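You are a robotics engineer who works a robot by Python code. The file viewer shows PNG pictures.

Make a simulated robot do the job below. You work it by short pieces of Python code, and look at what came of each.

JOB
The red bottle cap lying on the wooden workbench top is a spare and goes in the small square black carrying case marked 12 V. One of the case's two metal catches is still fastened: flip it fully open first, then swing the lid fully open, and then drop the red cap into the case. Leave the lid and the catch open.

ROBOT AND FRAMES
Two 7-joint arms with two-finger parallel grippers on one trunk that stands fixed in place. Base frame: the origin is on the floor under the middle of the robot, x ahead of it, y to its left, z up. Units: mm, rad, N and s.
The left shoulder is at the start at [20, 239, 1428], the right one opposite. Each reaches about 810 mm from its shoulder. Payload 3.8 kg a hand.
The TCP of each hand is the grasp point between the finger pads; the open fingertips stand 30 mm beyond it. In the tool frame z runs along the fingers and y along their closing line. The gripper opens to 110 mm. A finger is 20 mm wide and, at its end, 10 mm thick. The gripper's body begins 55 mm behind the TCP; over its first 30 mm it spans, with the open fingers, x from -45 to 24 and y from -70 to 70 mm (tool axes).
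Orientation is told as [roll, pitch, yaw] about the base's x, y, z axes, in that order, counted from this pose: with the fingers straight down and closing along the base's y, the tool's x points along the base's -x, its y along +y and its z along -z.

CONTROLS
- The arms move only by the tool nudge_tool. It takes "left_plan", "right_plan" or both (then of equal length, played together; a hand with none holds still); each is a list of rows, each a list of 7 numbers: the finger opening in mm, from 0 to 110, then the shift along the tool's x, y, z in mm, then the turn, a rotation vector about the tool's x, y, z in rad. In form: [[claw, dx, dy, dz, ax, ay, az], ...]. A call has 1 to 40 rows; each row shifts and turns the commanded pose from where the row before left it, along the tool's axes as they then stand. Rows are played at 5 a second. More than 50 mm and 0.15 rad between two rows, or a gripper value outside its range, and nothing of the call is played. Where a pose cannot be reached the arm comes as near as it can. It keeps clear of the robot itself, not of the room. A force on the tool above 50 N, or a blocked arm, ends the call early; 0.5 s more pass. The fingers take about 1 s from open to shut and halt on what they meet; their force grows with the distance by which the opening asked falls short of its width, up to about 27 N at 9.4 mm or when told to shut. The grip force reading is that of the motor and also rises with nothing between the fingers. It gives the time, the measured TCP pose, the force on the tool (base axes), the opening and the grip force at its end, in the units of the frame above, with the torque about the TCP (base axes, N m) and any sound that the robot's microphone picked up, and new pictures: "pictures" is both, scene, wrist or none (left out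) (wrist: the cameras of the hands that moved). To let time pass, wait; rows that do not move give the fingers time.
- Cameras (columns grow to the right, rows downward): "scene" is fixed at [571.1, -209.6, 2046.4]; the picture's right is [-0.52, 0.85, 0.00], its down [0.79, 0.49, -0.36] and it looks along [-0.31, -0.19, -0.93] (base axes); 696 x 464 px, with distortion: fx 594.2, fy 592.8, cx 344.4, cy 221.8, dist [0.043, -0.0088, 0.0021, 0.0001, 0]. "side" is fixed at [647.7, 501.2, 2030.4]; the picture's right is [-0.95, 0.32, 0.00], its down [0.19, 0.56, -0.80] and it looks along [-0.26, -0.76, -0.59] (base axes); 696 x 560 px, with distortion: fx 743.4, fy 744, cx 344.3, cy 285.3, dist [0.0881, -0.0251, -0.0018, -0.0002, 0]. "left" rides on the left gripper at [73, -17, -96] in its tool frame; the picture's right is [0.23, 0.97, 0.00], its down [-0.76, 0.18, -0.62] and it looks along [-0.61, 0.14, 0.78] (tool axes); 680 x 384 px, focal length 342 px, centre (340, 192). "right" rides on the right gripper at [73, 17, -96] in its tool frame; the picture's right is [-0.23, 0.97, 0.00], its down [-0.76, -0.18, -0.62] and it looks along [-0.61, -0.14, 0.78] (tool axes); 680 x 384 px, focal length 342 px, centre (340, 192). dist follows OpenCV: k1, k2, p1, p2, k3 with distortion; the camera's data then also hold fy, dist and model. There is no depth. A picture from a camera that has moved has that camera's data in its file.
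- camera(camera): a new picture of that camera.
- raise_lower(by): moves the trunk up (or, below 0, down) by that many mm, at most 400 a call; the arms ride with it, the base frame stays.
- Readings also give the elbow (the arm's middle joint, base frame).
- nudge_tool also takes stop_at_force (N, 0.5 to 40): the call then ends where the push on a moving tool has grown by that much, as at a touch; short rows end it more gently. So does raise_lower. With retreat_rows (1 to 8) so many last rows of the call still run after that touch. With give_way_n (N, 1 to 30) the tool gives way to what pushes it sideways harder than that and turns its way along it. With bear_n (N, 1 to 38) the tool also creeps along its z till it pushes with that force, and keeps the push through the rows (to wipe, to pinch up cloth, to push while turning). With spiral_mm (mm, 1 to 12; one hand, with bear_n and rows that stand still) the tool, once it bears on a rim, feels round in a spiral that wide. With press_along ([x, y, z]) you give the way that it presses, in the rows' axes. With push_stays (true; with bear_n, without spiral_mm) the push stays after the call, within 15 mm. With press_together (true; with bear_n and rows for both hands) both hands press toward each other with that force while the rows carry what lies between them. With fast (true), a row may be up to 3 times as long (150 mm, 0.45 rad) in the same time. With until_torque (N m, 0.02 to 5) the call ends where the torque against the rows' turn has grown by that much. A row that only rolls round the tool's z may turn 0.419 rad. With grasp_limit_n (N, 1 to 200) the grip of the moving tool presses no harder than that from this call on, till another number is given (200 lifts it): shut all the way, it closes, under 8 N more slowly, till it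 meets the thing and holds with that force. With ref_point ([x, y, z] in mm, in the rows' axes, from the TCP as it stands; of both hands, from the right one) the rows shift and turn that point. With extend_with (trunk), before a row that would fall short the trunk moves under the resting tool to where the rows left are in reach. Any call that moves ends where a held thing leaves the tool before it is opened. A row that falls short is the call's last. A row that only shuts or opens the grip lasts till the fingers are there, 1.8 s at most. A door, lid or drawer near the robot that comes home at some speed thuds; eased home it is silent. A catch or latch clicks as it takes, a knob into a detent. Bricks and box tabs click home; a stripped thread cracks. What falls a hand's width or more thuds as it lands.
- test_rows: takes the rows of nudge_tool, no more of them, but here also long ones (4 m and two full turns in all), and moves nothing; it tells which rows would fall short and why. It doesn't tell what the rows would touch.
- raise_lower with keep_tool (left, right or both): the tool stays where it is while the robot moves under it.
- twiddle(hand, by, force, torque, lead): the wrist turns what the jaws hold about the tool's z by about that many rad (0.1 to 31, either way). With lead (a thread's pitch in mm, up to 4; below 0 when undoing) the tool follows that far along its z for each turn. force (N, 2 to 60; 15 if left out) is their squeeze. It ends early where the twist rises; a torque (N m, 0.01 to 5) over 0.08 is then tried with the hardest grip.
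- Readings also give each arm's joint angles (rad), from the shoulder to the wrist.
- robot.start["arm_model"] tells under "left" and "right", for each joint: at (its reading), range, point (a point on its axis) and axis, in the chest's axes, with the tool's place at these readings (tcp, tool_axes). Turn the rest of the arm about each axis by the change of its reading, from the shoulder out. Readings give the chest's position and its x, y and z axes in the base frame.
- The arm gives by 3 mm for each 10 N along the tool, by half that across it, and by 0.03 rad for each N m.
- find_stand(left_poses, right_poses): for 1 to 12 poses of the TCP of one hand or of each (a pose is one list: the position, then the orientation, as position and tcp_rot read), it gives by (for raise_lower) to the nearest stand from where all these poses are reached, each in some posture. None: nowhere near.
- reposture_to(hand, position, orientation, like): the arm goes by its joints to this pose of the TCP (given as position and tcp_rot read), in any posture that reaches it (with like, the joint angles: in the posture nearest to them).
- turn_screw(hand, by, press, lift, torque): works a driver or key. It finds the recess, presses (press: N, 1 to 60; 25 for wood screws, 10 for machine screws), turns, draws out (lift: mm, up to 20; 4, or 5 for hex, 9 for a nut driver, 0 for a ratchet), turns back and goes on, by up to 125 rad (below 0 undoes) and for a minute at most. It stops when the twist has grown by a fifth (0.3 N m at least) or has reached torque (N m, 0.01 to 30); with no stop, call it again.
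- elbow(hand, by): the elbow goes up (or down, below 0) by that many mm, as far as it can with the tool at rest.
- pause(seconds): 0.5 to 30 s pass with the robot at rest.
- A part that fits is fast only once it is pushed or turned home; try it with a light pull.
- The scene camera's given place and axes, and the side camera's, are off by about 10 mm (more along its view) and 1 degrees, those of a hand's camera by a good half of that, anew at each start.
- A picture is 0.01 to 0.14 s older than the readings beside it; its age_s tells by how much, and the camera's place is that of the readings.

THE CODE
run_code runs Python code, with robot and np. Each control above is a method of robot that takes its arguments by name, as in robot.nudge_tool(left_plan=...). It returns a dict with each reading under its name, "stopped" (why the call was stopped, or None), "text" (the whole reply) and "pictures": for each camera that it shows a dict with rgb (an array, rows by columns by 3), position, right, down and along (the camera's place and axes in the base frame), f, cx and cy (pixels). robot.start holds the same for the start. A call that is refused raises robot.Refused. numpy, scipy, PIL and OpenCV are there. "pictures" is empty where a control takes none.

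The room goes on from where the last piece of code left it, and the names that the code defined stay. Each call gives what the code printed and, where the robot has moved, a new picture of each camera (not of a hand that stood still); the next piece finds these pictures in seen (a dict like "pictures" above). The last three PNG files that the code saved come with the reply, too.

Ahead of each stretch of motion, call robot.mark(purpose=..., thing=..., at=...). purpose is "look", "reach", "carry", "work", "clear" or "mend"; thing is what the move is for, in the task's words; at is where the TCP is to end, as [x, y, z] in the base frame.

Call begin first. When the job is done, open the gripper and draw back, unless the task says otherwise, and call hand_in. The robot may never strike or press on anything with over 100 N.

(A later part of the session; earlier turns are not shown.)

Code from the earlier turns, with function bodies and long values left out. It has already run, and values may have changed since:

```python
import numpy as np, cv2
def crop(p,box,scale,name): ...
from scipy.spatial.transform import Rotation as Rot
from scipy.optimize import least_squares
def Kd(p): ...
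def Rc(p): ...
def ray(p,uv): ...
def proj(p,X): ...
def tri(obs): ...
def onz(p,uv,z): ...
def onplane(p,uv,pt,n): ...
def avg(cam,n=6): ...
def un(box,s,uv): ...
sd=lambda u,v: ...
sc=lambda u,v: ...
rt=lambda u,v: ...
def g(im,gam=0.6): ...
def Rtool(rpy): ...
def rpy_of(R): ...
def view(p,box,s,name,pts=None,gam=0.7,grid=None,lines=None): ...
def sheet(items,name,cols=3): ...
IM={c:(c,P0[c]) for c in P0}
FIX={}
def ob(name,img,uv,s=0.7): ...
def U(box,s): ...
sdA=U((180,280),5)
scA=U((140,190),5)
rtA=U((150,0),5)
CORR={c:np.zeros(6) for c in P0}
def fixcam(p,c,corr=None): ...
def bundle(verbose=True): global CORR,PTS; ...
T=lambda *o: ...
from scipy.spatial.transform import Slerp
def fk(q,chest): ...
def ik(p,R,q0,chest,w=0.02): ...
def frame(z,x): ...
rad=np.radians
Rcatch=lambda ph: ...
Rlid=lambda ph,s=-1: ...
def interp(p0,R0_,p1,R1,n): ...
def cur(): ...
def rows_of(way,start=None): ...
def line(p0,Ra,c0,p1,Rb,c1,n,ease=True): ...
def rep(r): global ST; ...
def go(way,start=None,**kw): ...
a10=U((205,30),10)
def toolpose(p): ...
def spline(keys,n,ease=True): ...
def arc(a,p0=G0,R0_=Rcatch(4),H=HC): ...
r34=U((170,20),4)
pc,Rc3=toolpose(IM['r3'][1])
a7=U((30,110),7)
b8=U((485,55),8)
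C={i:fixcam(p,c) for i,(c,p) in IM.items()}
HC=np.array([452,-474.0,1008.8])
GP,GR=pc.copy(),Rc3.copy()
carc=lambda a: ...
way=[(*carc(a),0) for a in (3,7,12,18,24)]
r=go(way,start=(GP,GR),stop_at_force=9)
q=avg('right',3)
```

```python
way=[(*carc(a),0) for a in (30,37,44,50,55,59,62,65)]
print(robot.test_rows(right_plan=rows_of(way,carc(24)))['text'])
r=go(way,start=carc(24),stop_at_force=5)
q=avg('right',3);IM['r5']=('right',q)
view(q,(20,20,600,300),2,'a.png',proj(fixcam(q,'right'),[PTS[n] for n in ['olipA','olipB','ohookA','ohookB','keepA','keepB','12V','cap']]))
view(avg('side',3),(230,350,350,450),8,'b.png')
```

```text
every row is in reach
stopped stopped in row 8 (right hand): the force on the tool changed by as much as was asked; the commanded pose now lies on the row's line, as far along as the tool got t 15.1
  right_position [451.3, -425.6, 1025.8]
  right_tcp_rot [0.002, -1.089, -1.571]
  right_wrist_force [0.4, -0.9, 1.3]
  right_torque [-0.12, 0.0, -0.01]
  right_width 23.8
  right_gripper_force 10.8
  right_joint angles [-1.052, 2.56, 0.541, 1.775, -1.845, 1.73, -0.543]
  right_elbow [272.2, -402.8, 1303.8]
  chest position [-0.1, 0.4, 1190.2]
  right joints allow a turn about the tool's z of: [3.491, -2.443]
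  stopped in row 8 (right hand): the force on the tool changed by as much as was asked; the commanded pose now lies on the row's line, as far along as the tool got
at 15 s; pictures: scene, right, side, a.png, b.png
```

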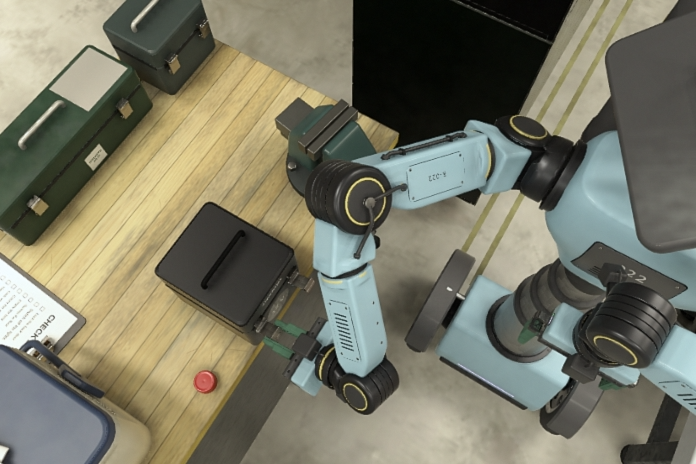

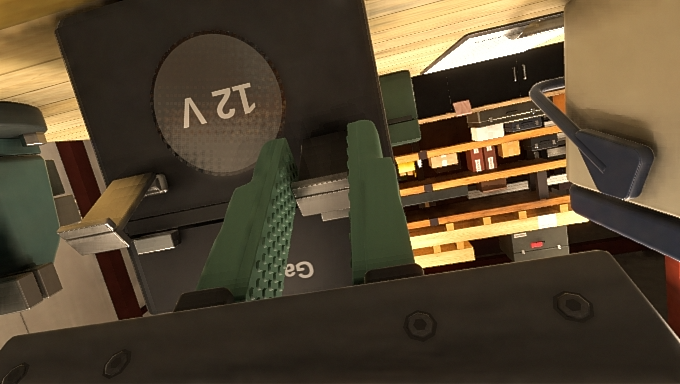

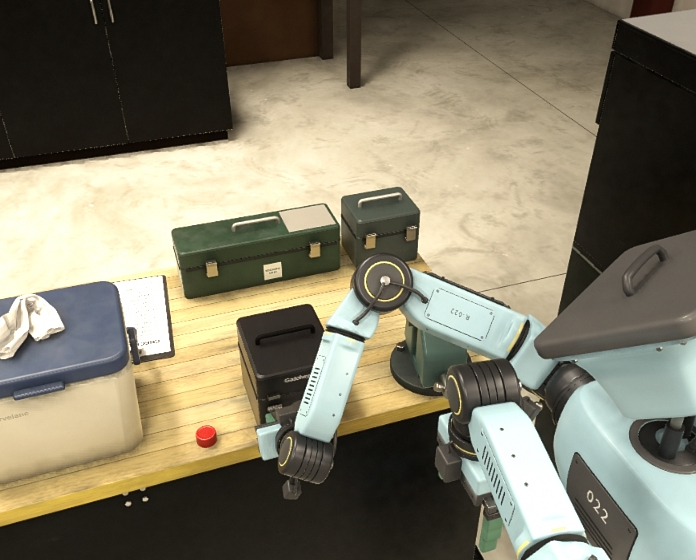

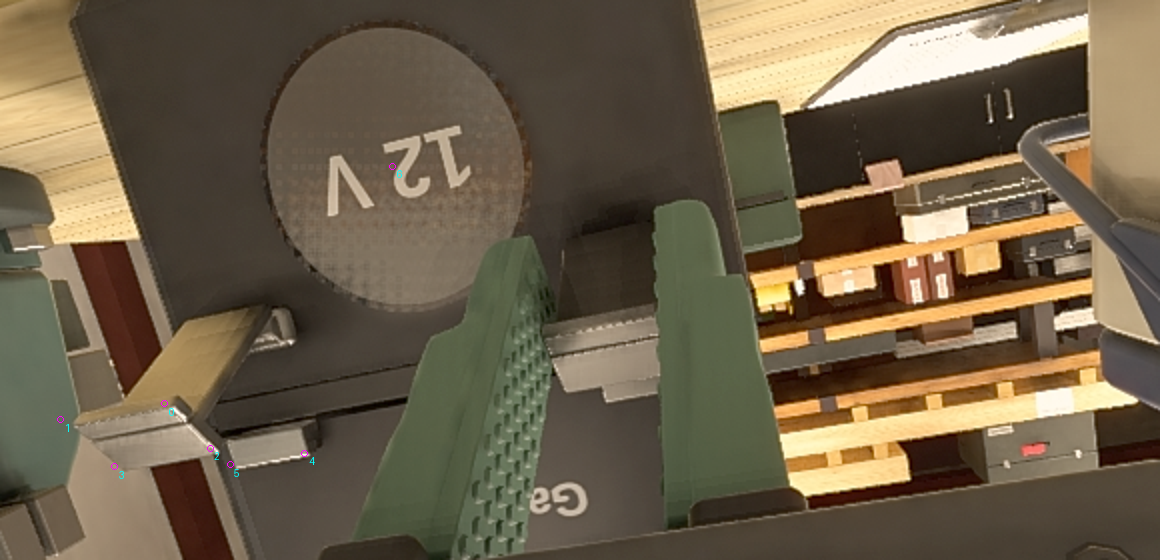

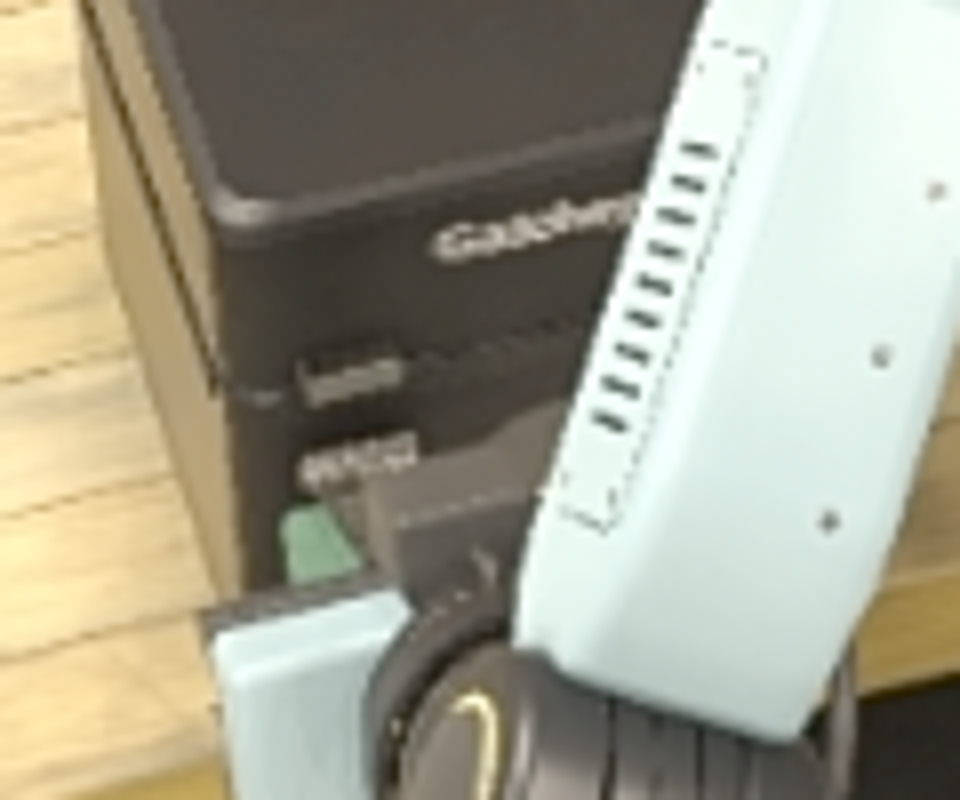

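```python
q=IM['r5'][1];c5=fixcam(q,'right')
view(q,(50,160,190,270),8,'a.png',gam=0.55)
view(q,(270,120,380,240),8,'b.png',gam=0.55)
view(avg('scene',4),(235,255,325,360),10,'c.png')
print(toolpose(q))
```

```text
(array([ 451. , -425.9, 1024. ]), array([[ 0. ,  1. ,  0. ],
       [ 0.5,  0. , -0.9],
       [-0.9,  0. , -0.5]]))
at 15 s; pictures: a.png, b.png, c.png
```

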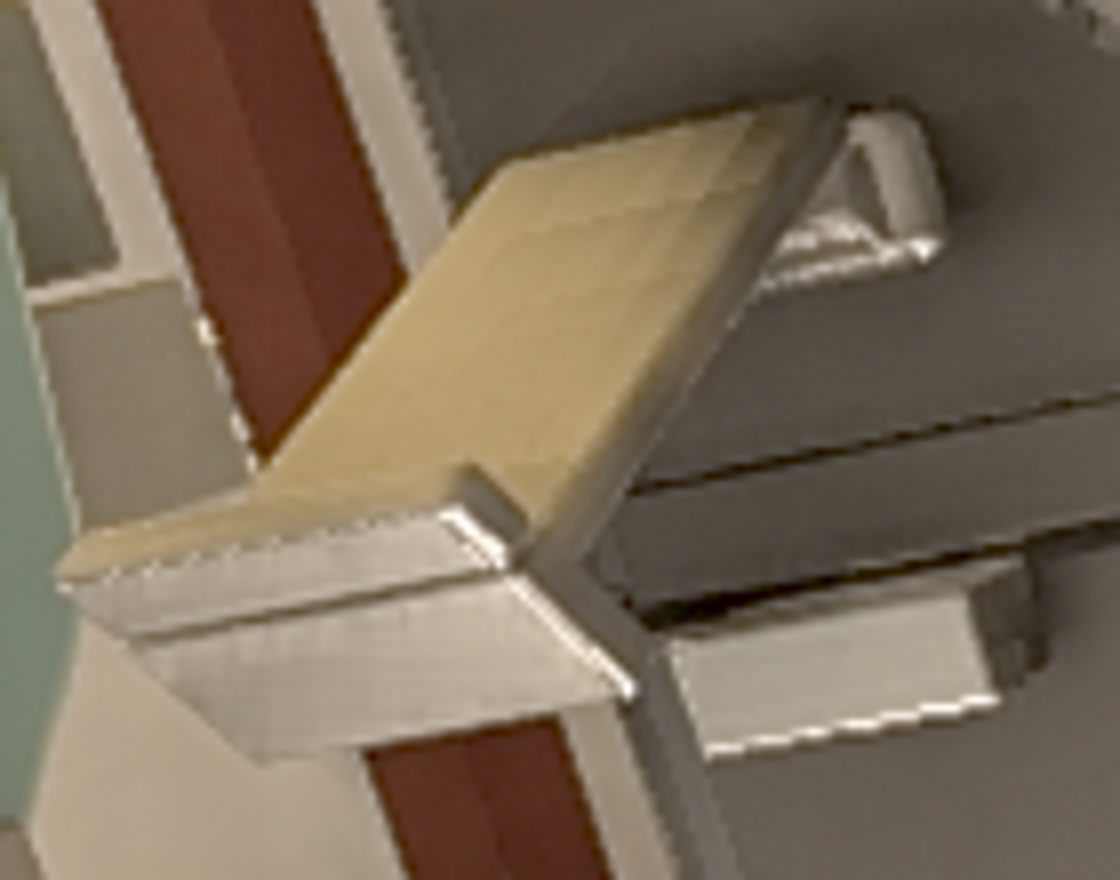

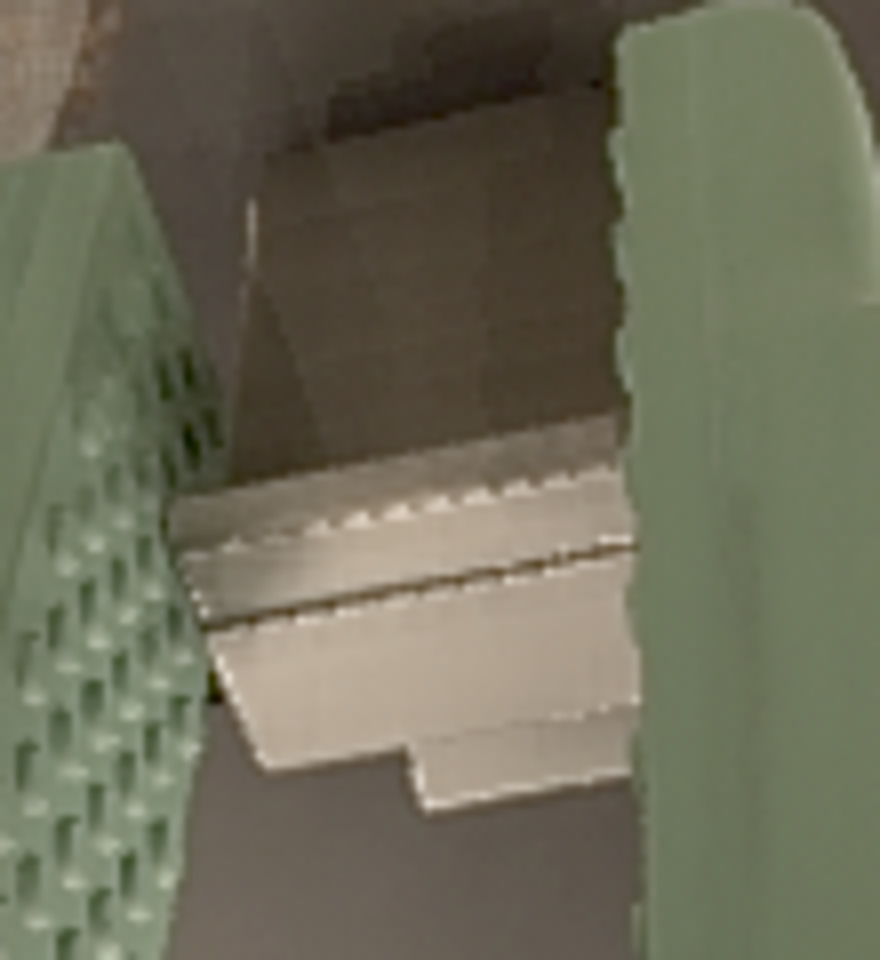

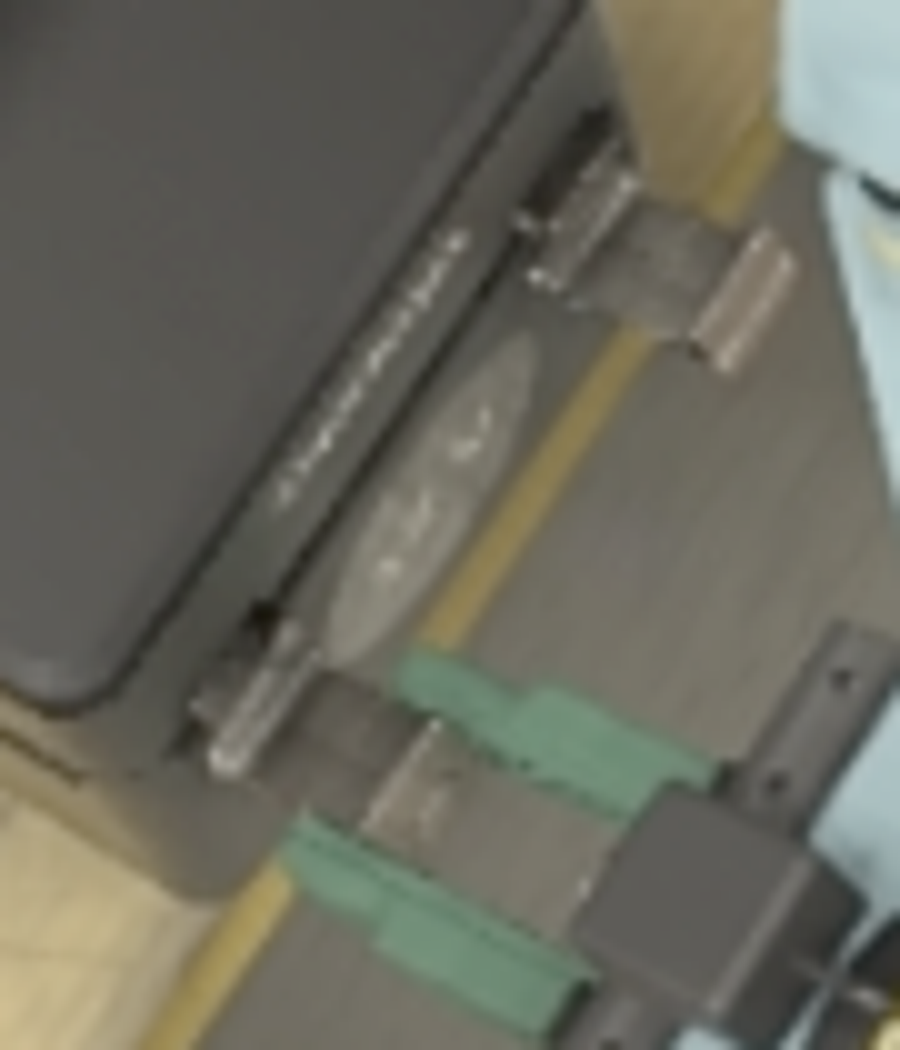

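```python
# finger profile on its x=+10 side face
for uv in [(812,394),(890,377),(925,405),(958,522),(1012,524),(1058,680),(1095,745),(1160,940)]:
    print(Rc3.T@(onplane(C['r3'],r34(*uv),pc+Rc3@[8,0,0],Rc3[:,0])-pc)-[0,22,0])
# lid back / hinge from the start pictures
print('BL',T(('side',sdA(287,198)),('scene',scA(78,410)),('right',rtA(372,808))))
print('BR',T(('side',sdA(653,122)),('scene',scA(345,62)),('right',rtA(68,235))))
for z in (1086,): print('back edge',onz(C['scene'],scA(205,232),z),onz(C['right'],rtA(205,520),z),onz(C['side'],sdA(470,153),1088))
print(PTS['hfar'],PTS['hnear'])
print('seam -x',onplane(C['right'],rtA(170,152),[321,0,0],[1,0,0]),onplane(C['right'],rtA(720,3),[321,0,0],[1,0,0]))
print('seam +x',onplane(C['side'],sdA(293,318),[481,0,0],[1,0,0]),onplane(C['side'],sdA(386,598),[481,0,0],[1,0,0]),onplane(C['scene'],scA(128,472),[481,0,0],[1,0,0]))
view(IM['r1'][1],(200,0,480,200),5,'a.png',gam=0.55)
```

```text
[ 8.   0.4 33.7]
[ 8.   8.1 33.8]
[ 8.  10.6 26.7]
[ 8.  10.5  6.2]
[ 8.  14.5  4.4]
[  8.   14.  -15.6]
[  8.   14.9 -22.5]
[  8.   14.7 -38.8]
BL (array([ 477.5, -661.3, 1083.6]), [0.3, 0.6, 0.4])
BR (array([ 325.3, -661.1, 1084.1]), [0.7, 1.0, 0.5])
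back edge [ 404.3 -662.7 1086. ] [ 390.7 -663.4 1086. ] [ 402.1 -661.1 1088. ]
[ 454.1 -573.  1099.2] [ 346.1 -572.  1100.7]
seam -x [ 321.  -653.6 1036.1] [ 321.  -516.6 1038.5]
seam +x [ 481.  -657.2 1024.8] [ 481.  -491.  1023.6] [ 481.  -658.3 1023.5]
at 15 s; pictures: a.png
```

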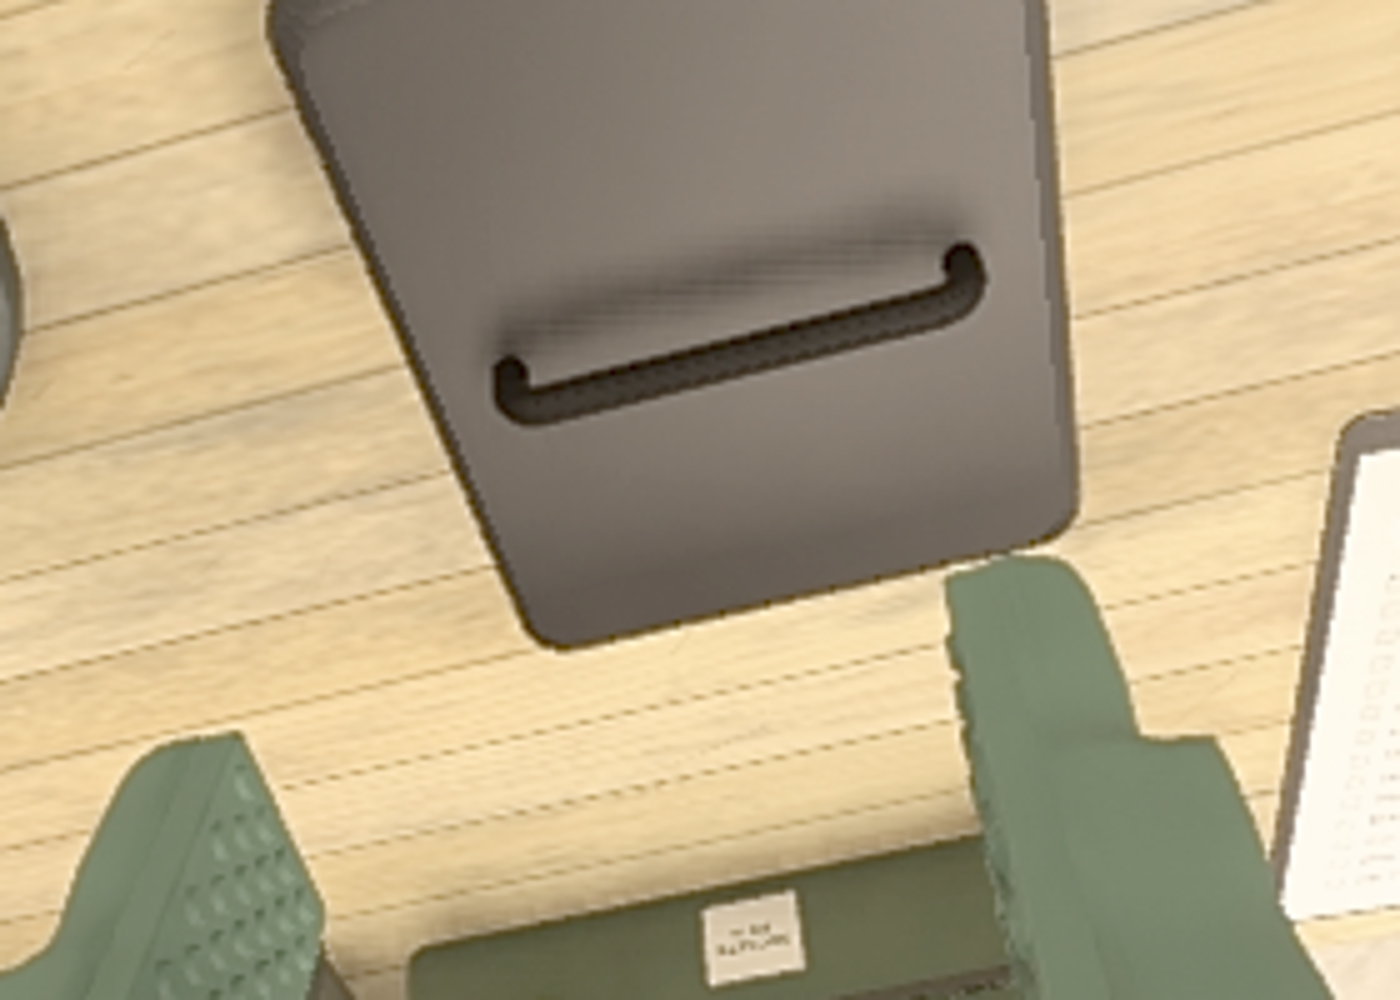

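```python
from scipy.interpolate import PchipInterpolator as PC
HL=np.array([0,-668.,1031.3]);Kp=np.array([197.5,3.9]);Rp=np.array([190.7,0.]);Tp=np.array([190.,56.5])
TH=[0,3,8,15,25,40,55,70,85,100,115,125]
fa=PC(TH,[35,33,29.5,24,16,5,-5,-14,-22,-30,-40,-46]);fD=PC(TH,[6.2,7.5,12,22,32,38,42,47,52,56,60,62])
fw=PC(TH,[82,81,80,79,75,68,65,63,61,58,54,52]);fg=PC(TH,[0,0,0,2,7,14,19,22,24,25,25,25]);fx=PC(TH,[350,350,351,355,363,372,378,380,380,380,380,380])
def lidpose(th,gap=0.,dD=0.,w=None):
    a=rad(fa(th));d=np.array([-np.cos(a),-np.sin(a)]);c=np.array([-np.sin(a),np.cos(a)])
    s=min(Kp@c,Rp@c)-gap;t=Kp@d+fD(th)+dD;w=float(fw(th)) if w is None else w
    tip=d*t+c*(s+w/2)
    Q=Rot.from_rotvec([rad(th),0,0]).as_matrix()
    tip3=HL+Q@np.array([0,*tip]);tip3[0]=fx(th)
    z=Q@np.array([0,*d]);gm=rad(fg(th));z2=z*np.cos(gm)+np.array([1,0,0])*np.sin(gm)
    R=frame(z2,[1,0,0]);return tip3-30*z2,R,w
def boxpts(x0,x1,y0,y1,z0,z1,st=2.5):
    gs=[np.linspace(a,b,max(2,int(abs(b-a)/st)+1)) for a,b in((x0,x1),(y0,y1),(z0,z1))]
    G=np.stack(np.meshgrid(*gs,indexing='ij'),-1);m=np.zeros(G.shape[:3],bool);m[[0,-1]]=1;m[:,[0,-1]]=1;m[:,:,[0,-1]]=1
    return G[m]
def handpts(w):
    h=w/2;o={}
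    o['f+']=np.vstack([boxpts(-10,10,h,h+10,5,30),boxpts(-11,11,h,h+15,-55,5)]);o['f-']=o['f+']*[1,-1,1]
    o['body']=np.vstack([boxpts(-45,24,-70,70,-85,-55,7),boxpts(-65,45,-72,72,-135,-85,10),boxpts(-55,55,-55,55,-245,-135,12)])
    o['cam']=boxpts(55,100,-8,42,-125,-80,8);return o
def sdbox(P,lo,hi):
    lo=np.array(lo,float);hi=np.array(hi,float);q=np.abs(P-(lo+hi)/2)-(hi-lo)/2
    return np.linalg.norm(np.maximum(q,0),axis=1)+np.minimum(q.max(1),0)
def clear(p,R,w,th=0.,extra=False):
    out={}
    for k,P in handpts(w).items():
        W=p+P@R.T;ds={}
        ds['case']=np.min([sdbox(W,lo,hi) for lo,hi in [([321,-482,917],[481,-477.3,1031]),([321,-668,917],[481,-663,1031]),([321,-668,917],[326,-477.3,1031]),([476,-668,917],[481,-477.3,1031]),([321,-668,917],[481,-477.3,924])]])
        L=(W-HL)@Rot.from_rotvec([rad(th),0,0]).as_matrix()
        ds['lid']=np.min([sdbox(L,lo,hi) for lo,hi in [([321,186,0],[481,190.7,57]),([321,0,0],[481,5,57]),([321,0,0],[326,190.7,57]),([476,0,0],[481,190.7,57]),([321,0,52],[481,190.7,57]),([340,90,57],[460,101,78])]])
        ds['keeper']=min(sdbox(L,[x-11,190,3.9],[x+11,197.5,11.8]).min() for x in(350,452))
        Cc=(W-[0,-474,1008.8])@Rot.from_rotvec([-rad(57),0,0]).as_matrix()
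        ds['catch']=min(min(sdbox(Cc,[x-12,-1,35],[x+12,13.5,39.6]).min(),sdbox(Cc,[x-12,4,-3],[x+12,8.5,39]).min()) for x in(350,452))
        ds['bench']=sdbox(W,[0,-1150,800],[1200,-476,918]).min()
        ds['tub']=sdbox(W,[676,-860,917],[1100,-525,1160]).min()
        ds['vise']=sdbox(W,[10,-680,917],[175,-430,1100]).min()
        n=min(ds,key=ds.get);out[k]=(n,round(float(ds[n]),1))
    return out
pL,RL,wL=lidpose(0,gap=1.8)
p,R=toolpose(IM['r5'][1]);p=(p+cur()[0])/2
pre=pL-28*RL[:,2]
keys=[(p,R,44),(p-40*R[:,2],R,48),([400,-410,1078],Slerp([0,1],Rot.from_matrix([R,RL]))(0.6).as_matrix(),68),(pL-55*RL[:,2],RL,wL),(pre,RL,wL)]
wayA=spline(keys,19)
for k in wayA: print(k[0],round(k[2]),clear(*k))
print('in',pL,clear(pL,RL,wL))
for th in (3,8,15,25,40,55,70,85,100,115):
    k=lidpose(th);print(th,k[0],round(k[2]),clear(*k,th))
allw=wayA[::2]+[(pL,RL,wL)]+[lidpose(t) for t in (8,15,25,35,45,55,65,75,85,95,100,105,110,115,120)]
print(robot.test_rows(right_plan=rows_of(allw,(p,R)))['text'])
```

```text
[ 451.1 -411.6 1031.6] 45 {'f+': ('catch', 9.8), 'f-': ('catch', 11.4), 'body': ('catch', 80.1), 'cam': ('catch', 118.3)}
[ 451.1 -394.5 1039.9] 47 {'f+': ('catch', 17.7), 'f-': ('catch', 18.7), 'body': ('catch', 99.1), 'cam': ('catch', 135.6)}
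[ 450.8 -390.4 1045.9] 49 {'f+': ('catch', 23.6), 'f-': ('catch', 24.6), 'body': ('catch', 105.6), 'cam': ('catch', 140.2)}
[ 449.2 -391.  1050.9] 51 {'f+': ('catch', 25.2), 'f-': ('catch', 27.3), 'body': ('catch', 107.4), 'cam': ('catch', 139.9)}
[ 445.8 -392.3 1055.4] 53 {'f+': ('catch', 25.7), 'f-': ('catch', 30.1), 'body': ('catch', 108.3), 'cam': ('catch', 138.9)}
[ 440.6 -394.4 1059.4] 56 {'f+': ('catch', 25.0), 'f-': ('catch', 33.2), 'body': ('catch', 108.5), 'cam': ('catch', 137.1)}
[ 433.6 -397.1 1062.9] 58 {'f+': ('catch', 25.5), 'f-': ('catch', 37.2), 'body': ('catch', 108.0), 'cam': ('catch', 134.7)}
[ 425.2 -400.3 1066.3] 61 {'f+': ('catch', 28.7), 'f-': ('catch', 33.4), 'body': ('catch', 107.2), 'cam': ('catch', 132.2)}
[ 416.2 -403.8 1069.8] 63 {'f+': ('lid', 29.4), 'f-': ('catch', 27.5), 'body': ('catch', 106.4), 'cam': ('catch', 130.4)}
[ 407.1 -407.3 1073.8] 66 {'f+': ('lid', 23.9), 'f-': ('catch', 23.6), 'body': ('lid', 105.7), 'cam': ('catch', 129.6)}
[ 398.7 -410.5 1078.9] 68 {'f+': ('lid', 21.2), 'f-': ('catch', 22.4), 'body': ('lid', 105.1), 'cam': ('catch', 129.9)}
[ 388.3 -412.9 1086. ] 72 {'f+': ('lid', 22.3), 'f-': ('catch', 24.2), 'body': ('lid', 106.9), 'cam': ('catch', 132.0)}
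[ 376.5 -414.9 1094.2] 75 {'f+': ('lid', 25.0), 'f-': ('catch', 27.0), 'body': ('lid', 109.6), 'cam': ('lid', 134.5)}
[ 365.4 -417.2 1101.8] 78 {'f+': ('lid', 29.9), 'f-': ('catch', 29.4), 'body': ('lid', 112.0), 'cam': ('lid', 136.2)}
[ 356.9 -420.1 1107.7] 80 {'f+': ('lid', 35.3), 'f-': ('catch', 30.6), 'body': ('lid', 112.9), 'cam': ('lid', 137.2)}
[ 351.8 -423.8 1111.3] 82 {'f+': ('lid', 39.1), 'f-': ('catch', 30.3), 'body': ('lid', 112.0), 'cam': ('lid', 136.6)}
[ 350.  -427.9 1112.5] 82 {'f+': ('lid', 40.5), 'f-': ('catch', 28.7), 'body': ('lid', 109.3), 'cam': ('lid', 134.3)}
[ 350.  -438.2 1106.3] 82 {'f+': ('lid', 34.4), 'f-': ('catch', 17.9), 'body': ('lid', 97.4), 'cam': ('lid', 122.4)}
[ 350.  -450.6 1097. ] 82 {'f+': ('lid', 25.1), 'f-': ('catch', 8.2), 'body': ('lid', 81.9), 'cam': ('lid', 106.9)}
in [ 350.  -473.5 1081. ] {'f+': ('lid', 9.0), 'f-': ('keeper', 2.2), 'body': ('lid', 53.9), 'cam': ('lid', 78.9)}
3 [ 350.  -476.6 1091.5] 81 {'f+': ('lid', 10.7), 'f-': ('keeper', 0.0), 'body': ('lid', 54.3), 'cam': ('lid', 79.3)}
8 [ 351.  -483.  1105.3] 80 {'f+': ('lid', 10.6), 'f-': ('keeper', 0.5), 'body': ('lid', 52.8), 'cam': ('lid', 77.8)}
15 [ 354.  -496.4 1121.3] 79 {'f+': ('lid', 9.3), 'f-': ('lid', 0.4), 'body': ('lid', 46.5), 'cam': ('lid', 74.6)}
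25 [ 359.3 -515.7 1143.7] 75 {'f+': ('lid', 8.0), 'f-': ('lid', 0.1), 'body': ('lid', 40.2), 'cam': ('lid', 75.8)}
40 [ 364.7 -547.2 1176.7] 68 {'f+': ('lid', 7.8), 'f-': ('lid', 0.0), 'body': ('lid', 38.1), 'cam': ('lid', 84.2)}
55 [ 368.2 -588.1 1202.9] 65 {'f+': ('lid', 8.2), 'f-': ('lid', -0.4), 'body': ('keeper', 32.6), 'cam': ('keeper', 88.0)}
70 [ 368.8 -636.5 1216.9] 63 {'f+': ('lid', 7.7), 'f-': ('lid', -0.9), 'body': ('lid', 24.9), 'cam': ('keeper', 82.9)}
85 [ 367.8 -687.5 1217.5] 61 {'f+': ('lid', 8.2), 'f-': ('lid', -1.3), 'body': ('lid', 18.3), 'cam': ('keeper', 76.7)}
100 [ 367.3 -736.9 1205.6] 58 {'f+': ('lid', 8.6), 'f-': ('lid', -1.7), 'body': ('lid', 13.0), 'cam': ('keeper', 72.0)}
115 [ 367.3 -782.5 1182. ] 54 {'f+': ('lid', 10.3), 'f-': ('lid', -2.0), 'body': ('lid', 8.2), 'cam': ('keeper', 67.8)}
every row is in reach
at 15 s; pictures: scene, side
```

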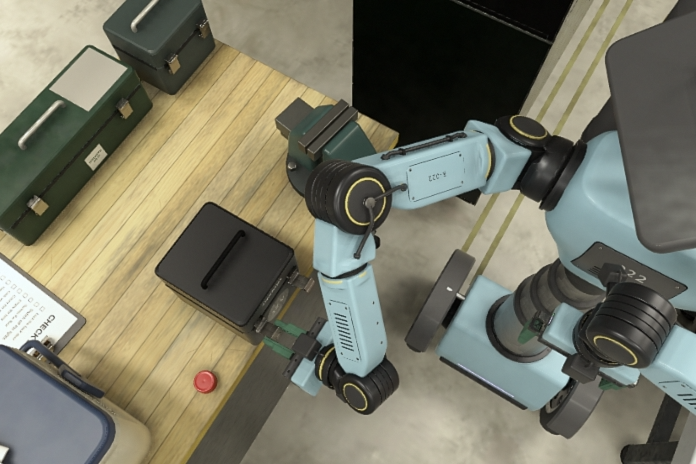

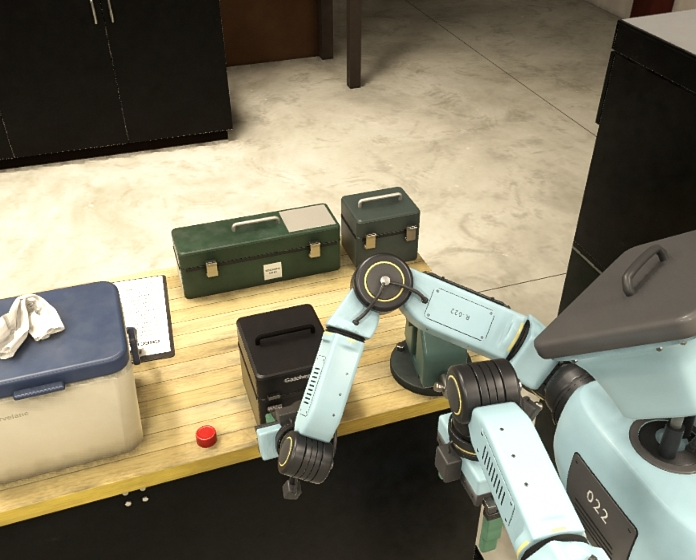

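```python
pre=pL-17*RL[:,2]
keys[-1]=(pre,RL,wL);wayA=spline(keys,19)
robot.mark(purpose='clear',thing='opened metal catch of the 12 V case',at=[float(a) for a in p])
r=robot.nudge_tool(right_plan=[[44,0,0,0,0,0,0]]);print(r['right_width'],r['right_wrist_force'])
robot.mark(purpose='reach',thing='lid of the 12 V case',at=[float(a) for a in pre])
r=go(wayA,start=(p,R))
q=avg('right',4);IM['r6']=('right',q);c6=fixcam(q,'right');print(toolpose(q)[0],pre,rpy_of(RL))
nm=['olipA','olipB','ohookA','ohookB','keepA','keepB','keepAb','keepAr','hingeA']
view(q,(380,20,680,260),4,'a.png',proj(c6,[PTS[n] for n in nm]),gam=0.55)
```

```text
44.0 [0.0, -0.5, -0.2]
stopped None t 19.8
  right_position [350.0, -459.8, 1090.1]
  right_tcp_rot [0.96, -0.002, 3.137]
  right_wrist_force [0.0, 0.0, 0.4]
  right_torque [0.01, -0.02, 0.01]
  right_width 81.9
  right_gripper_force 0.0
  right_joint angles [-0.59, 2.274, 0.37, 2.19, -1.817, 1.777, 0.979]
  right_elbow [162.3, -477.6, 1354.2]
  chest position [-0.8, 0.5, 1190.1]
  right joints allow a turn about the tool's z of: [2.094, -4.014]
[ 350.2 -459.  1088.8] [ 350.  -459.6 1090.7] [1.  0.  3.1]
at 20 s; pictures: scene, right, side, a.png
```

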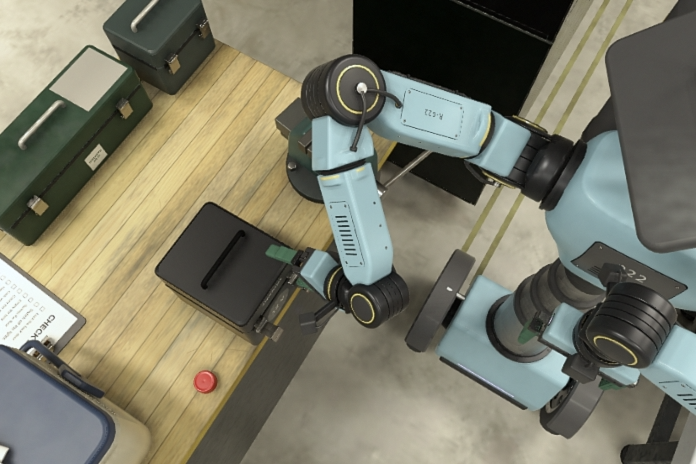

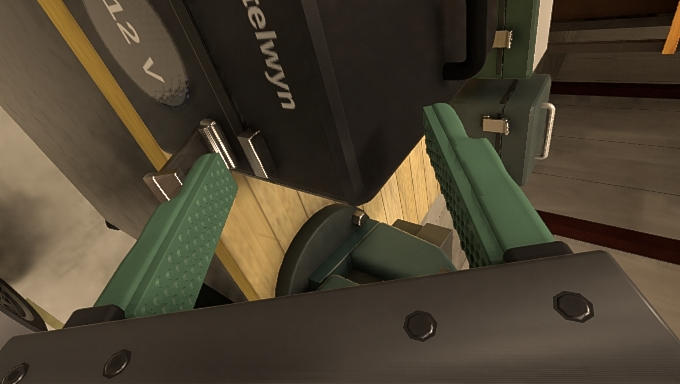

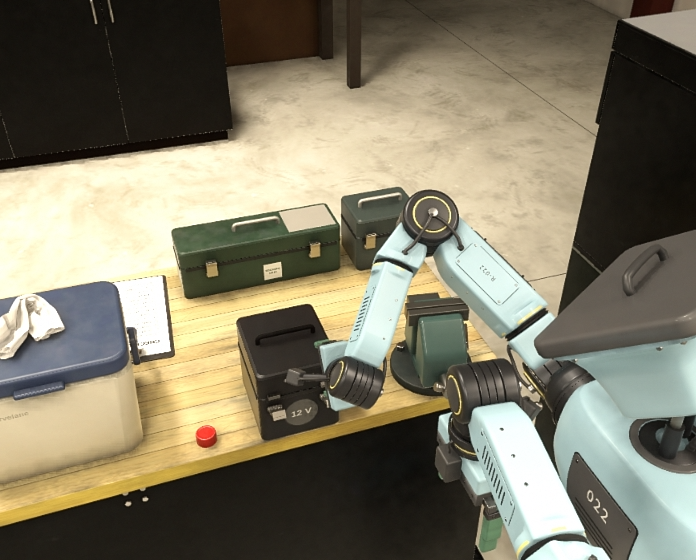

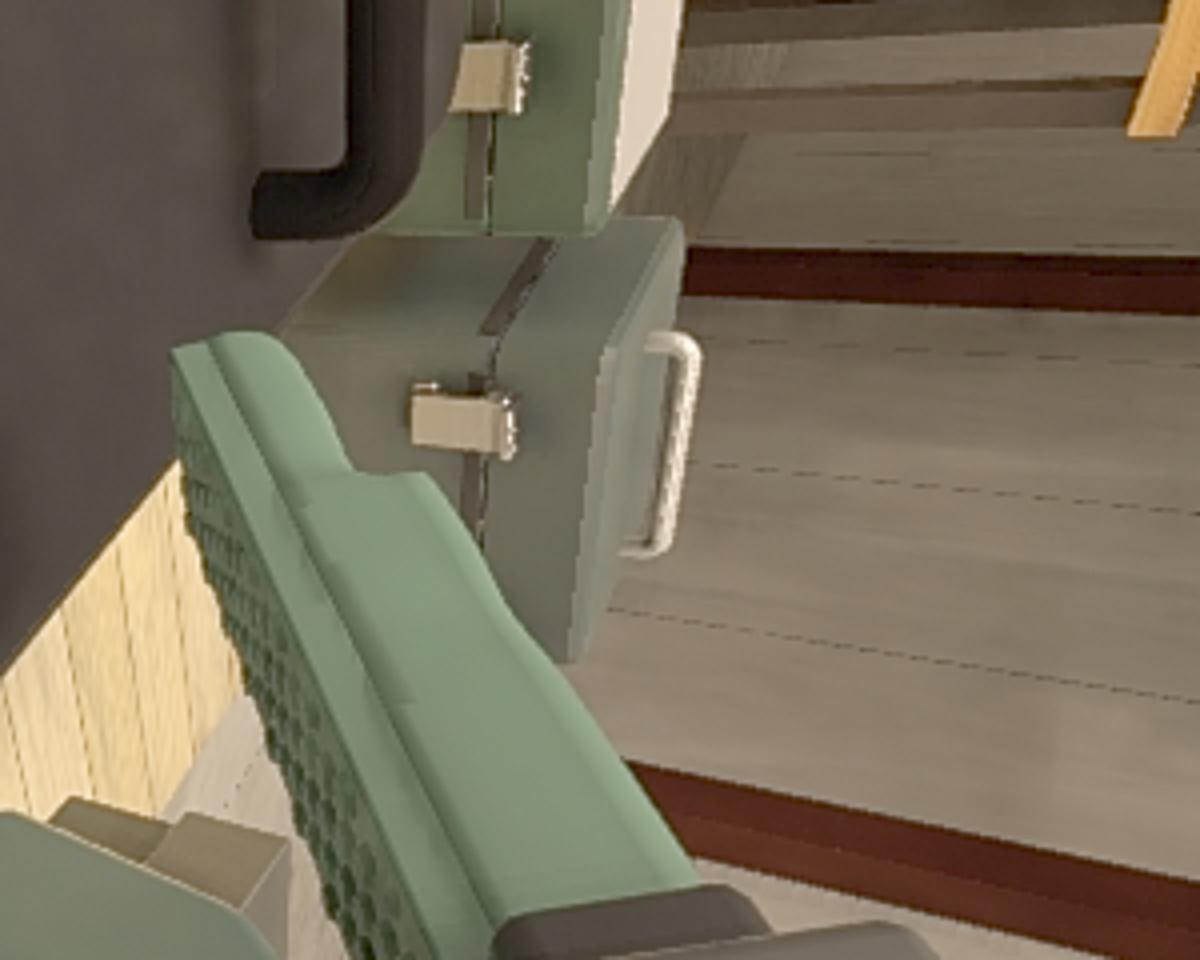

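```python
p6,R6=toolpose(q)
fp=[p6+R6@np.array([x,-40.95,30]) for x in(10,-10)]
view(q,(135,100,295,220),8,'a.png',proj(c6,[PTS[n] for n in nm]+fp),gam=0.55)
for n in nm: print(n,R6.T@(PTS[n]-p6))
```

```text
olipA [ 12.1 -71.8  19.5]
olipB [-12.2 -72.1  20.4]
ohookA [ 11.6 -57.3  18.9]
ohookB [-12.  -57.1  18.8]
keepA [ 11.  -30.8  35.9]
keepB [-10.9 -30.7  36.5]
keepAb [ 10.7 -37.1  40.1]
keepAr [ 11.4 -26.7  41.2]
hingeA [ 12.7 -56.5  59.2]
at 20 s; pictures: a.png
```

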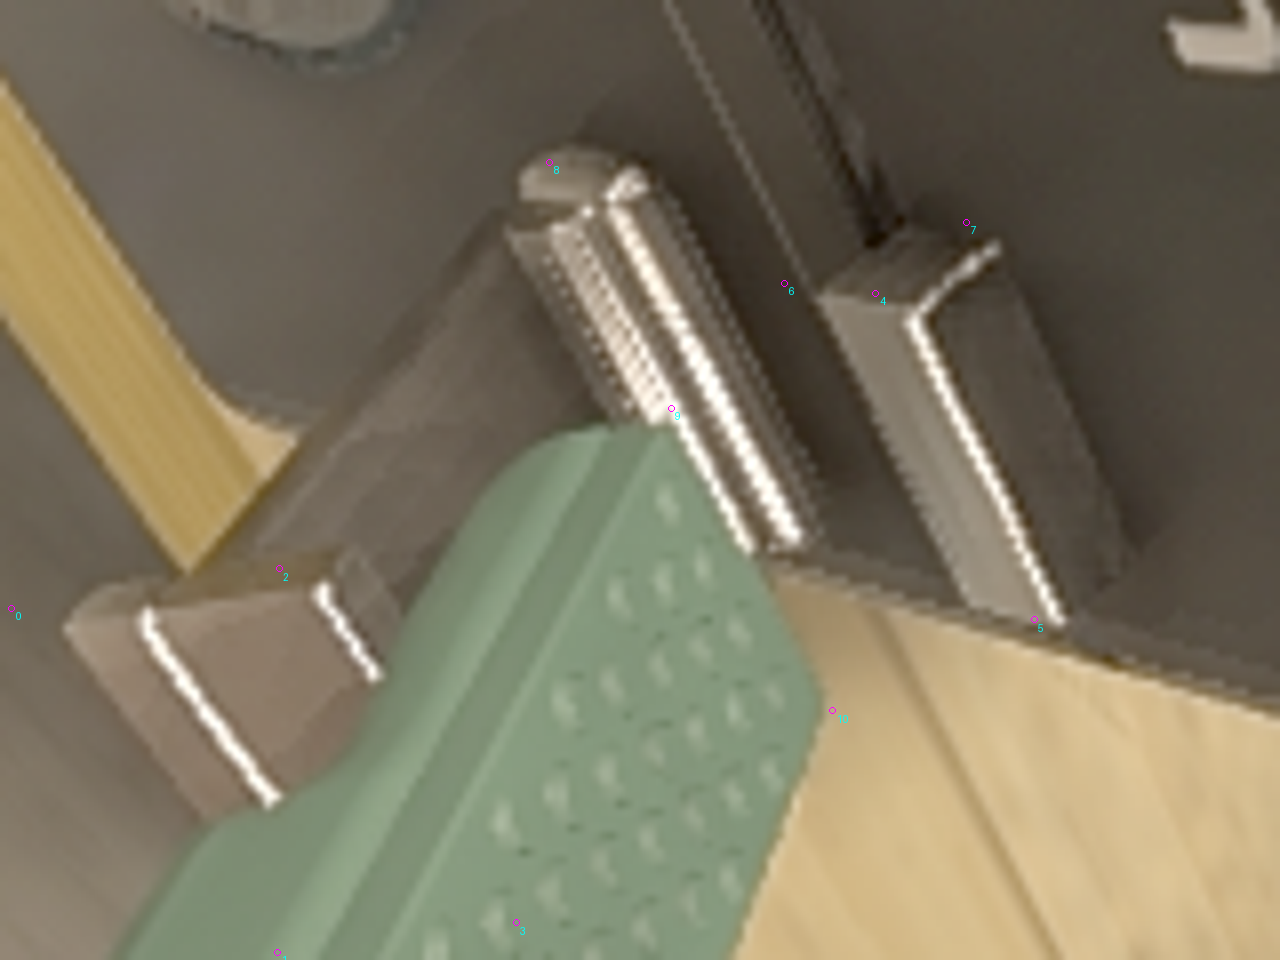

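```python
a8=U((135,100),8)
for n,uv in [('keepAb',(818,298)),('keepA',(910,318)),('keepAr',(1000,243)),('ohookA',(318,588)),('olipA',(64,628)),('hingeA',(572,172))]:
    X=onplane(c6,a8(*uv),PTS[n],[1,0,0]);print(n,R6.T@(X-p6),X-PTS[n])
print('kB',tri([(c6,a8(1062,626))]*1+[(fixcam(IM['r3'][1],'right'),a7(360,897))]))
for uv in [(668,424),(822,700)]: print('tip',R6.T@(onplane(c6,a8(*uv),p6+R6@[0,-40.95,0],R6[:,1])-p6))
# rigid fit of the known points to this picture (translation only)
ob6=[('keepAb',(818,298)),('keepA',(910,318)),('keepB',(1062,626)),('keepAr',(1000,243)),('ohookA',(318,588)),('olipA',(64,628)),('hingeA',(572,172))]
f=lambda t:np.concatenate([proj(c6,PTS[n]+t)[0]-np.array(a8(*uv)) for n,uv in ob6]+[t/2])
t6=least_squares(f,np.zeros(3)).x;print('shift',t6,R6.T@t6,f(t6))
print('keeper edge in tool',R6.T@(PTS['keepAb']+t6-p6),'hook',R6.T@(PTS['ohookA']+t6-p6))
```

```text
keepAb [ 10.7 -34.5  37.5] [0.  0.6 3.6]
keepA [ 11.  -28.   32.2] [0.  1.4 4.3]
keepAr [ 11.4 -24.2  37.8] [0.  1.3 4. ]
ohookA [ 11.5 -54.1  16.3] [0.  0.3 4.1]
olipA [ 12.1 -67.4  16.5] [ 0.  -0.1  5.4]
hingeA [ 12.7 -54.3  56.9] [0.  0.6 3.1]
kB (array([ 335.8, -473.6, 1040.3]), [0.4, 0.4])
tip [  9.7 -41.   29. ]
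tip [ -8.8 -41.   29.5]
shift [-1.7 -1.1  0.4] [-1.7  0.9  0.7] [-0.1  0.4 -0.2 -0.8  0.1  0.9 -0.2 -0.3  0.4 -0.4 -1.  -0.5  1.1  0.9
 -0.9 -0.6  0.2]
keeper edge in tool [  9.  -36.2  40.8] hook [  9.8 -56.4  19.6]
at 20 s; pictures: none, as the robot has not moved
```

```python
st=(p6-t6*0.9,R6)
k0=lidpose(0,gap=2.0,dD=-0.2)
mid=(k0[0]-8*k0[1][:,2],k0[1],k0[2])
way=[mid,k0]
print(np.round(rows_of(way,st),2).tolist())
robot.mark(purpose='reach',thing='lid of the 12 V case',at=[float(a) for a in k0[0]])
r=go([(a,b,82) for a,b,c in way],start=st,stop_at_force=4)
if not r['stopped']:
    robot.mark(purpose='work',thing='lid of the 12 V case',at=[float(a) for a in lidpose(100)[0]])
    way=[lidpose(t,w=82) for t in (0.5,2,4,6.5,9)]
    r=go(way,start=k0[:2],stop_at_force=12)
q=avg('right',3)
view(q,(100,20,520,280),3,'a.png',gam=0.55)
```

```text
[[82.0, -1.67, 2.59, 8.78, -0.0, 0.0, -0.0], [82.0, 0.0, 0.0, 8.0, 0.0, 0.0, 0.0]]
stopped None t 20.9
  right_position [348.2, -474.9, 1083.3]
  right_tcp_rot [0.963, -0.002, -3.14]
  right_wrist_force [-0.9, 0.0, 0.1]
  right_torque [0.02, -0.01, 0.01]
  right_width 81.9
  right_gripper_force 0.0
  right_joint angles [-0.574, 2.238, 0.321, 2.19, -1.874, 1.759, 0.958]
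  right_elbow [156.6, -487.9, 1349.5]
  chest position [-0.7, 0.3, 1190.1]
  right joints allow a turn about the tool's z of: [2.094, -4.014]
stopped None t 22.7
  right_position [348.1, -486.6, 1110.7]
  right_tcp_rot [0.915, -0.002, -3.138]
  right_wrist_force [-0.2, 2.0, -1.0]
  right_torque [0.1, -0.01, -0.01]
  right_width 82.2
  right_gripper_force 0.6
  right_joint angles [-0.426, 2.231, 0.258, 2.162, -1.819, 1.723, 0.836]
  right_elbow [129.2, -488.2, 1361.1]
  chest position [0.1, 0.4, 1190.0]
  right joints allow a turn about the tool's z of: [2.269, -3.84]
at 23 s; pictures: scene, right, side, a.png
```

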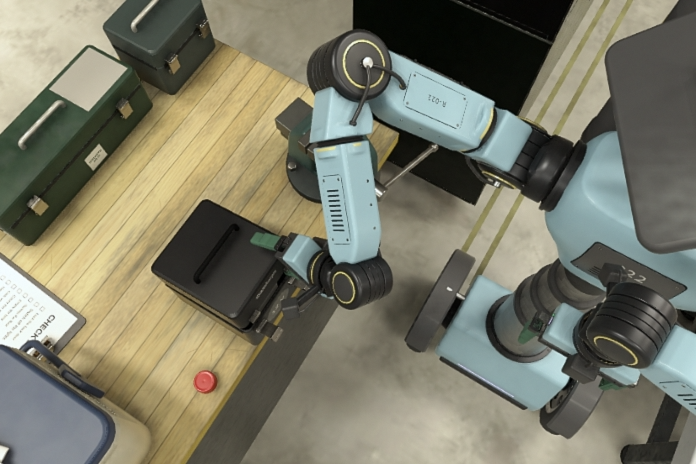

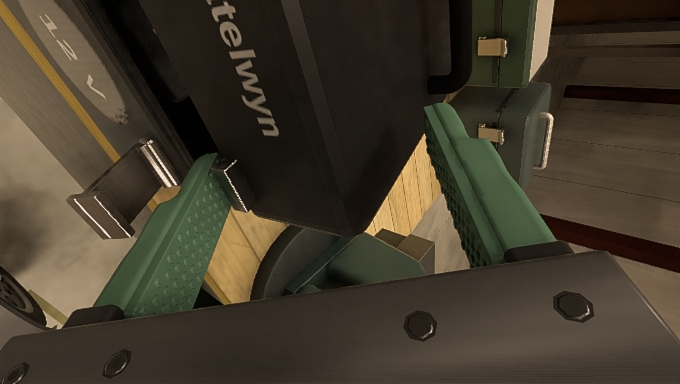

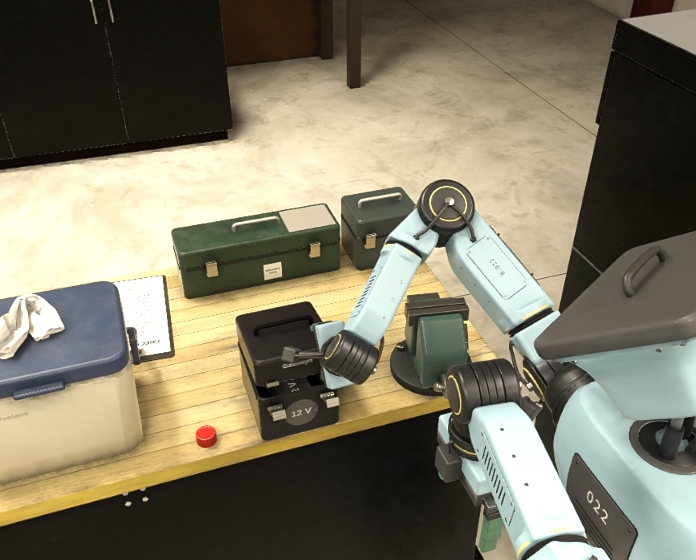

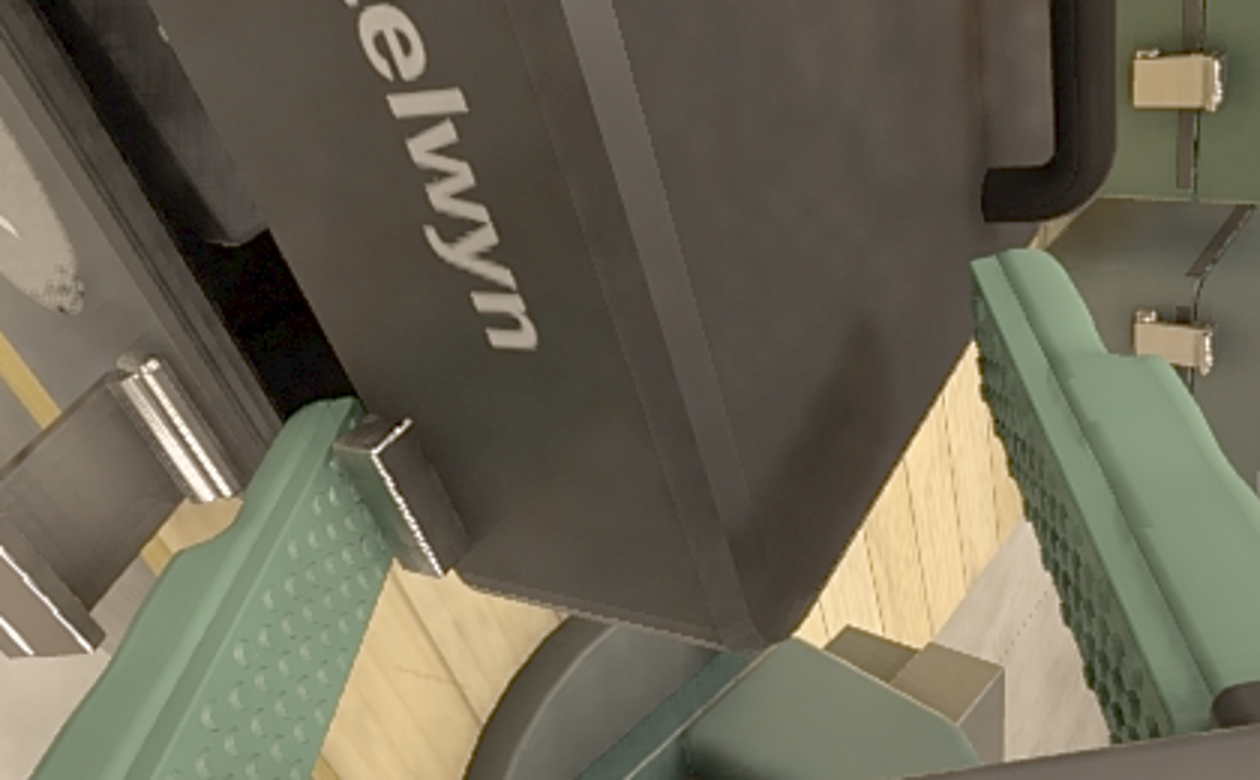

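```python
ths=[11,14,18,23,28,34,40,46,52,58,63,68,72,75]
way=[lidpose(t) for t in ths]
r=go(way,start=lidpose(9,w=82)[:2])
q=avg('right',3)
view(q,(100,0,520,280),3,'a.png',gam=0.55)
view(avg('side',3),(200,220,400,460),4,'b.png',gam=0.55)
```

```text
stopped None t 26.3
  right_position [366.0, -653.7, 1220.8]
  right_tcp_rot [0.594, 0.332, -2.918]
  right_wrist_force [0.1, -0.3, 0.3]
  right_torque [0.03, 0.02, -0.02]
  right_width 62.6
  right_gripper_force 0.0
  right_joint angles [0.456, 1.85, -0.148, 1.669, -1.817, 1.447, -0.11]
  right_elbow [8.5, -550.6, 1276.2]
  chest position [0.1, 0.2, 1190.0]
  right joints allow a turn about the tool's z of: [3.316, -2.793]
at 26 s; pictures: scene, right, side, a.png, b.png
```

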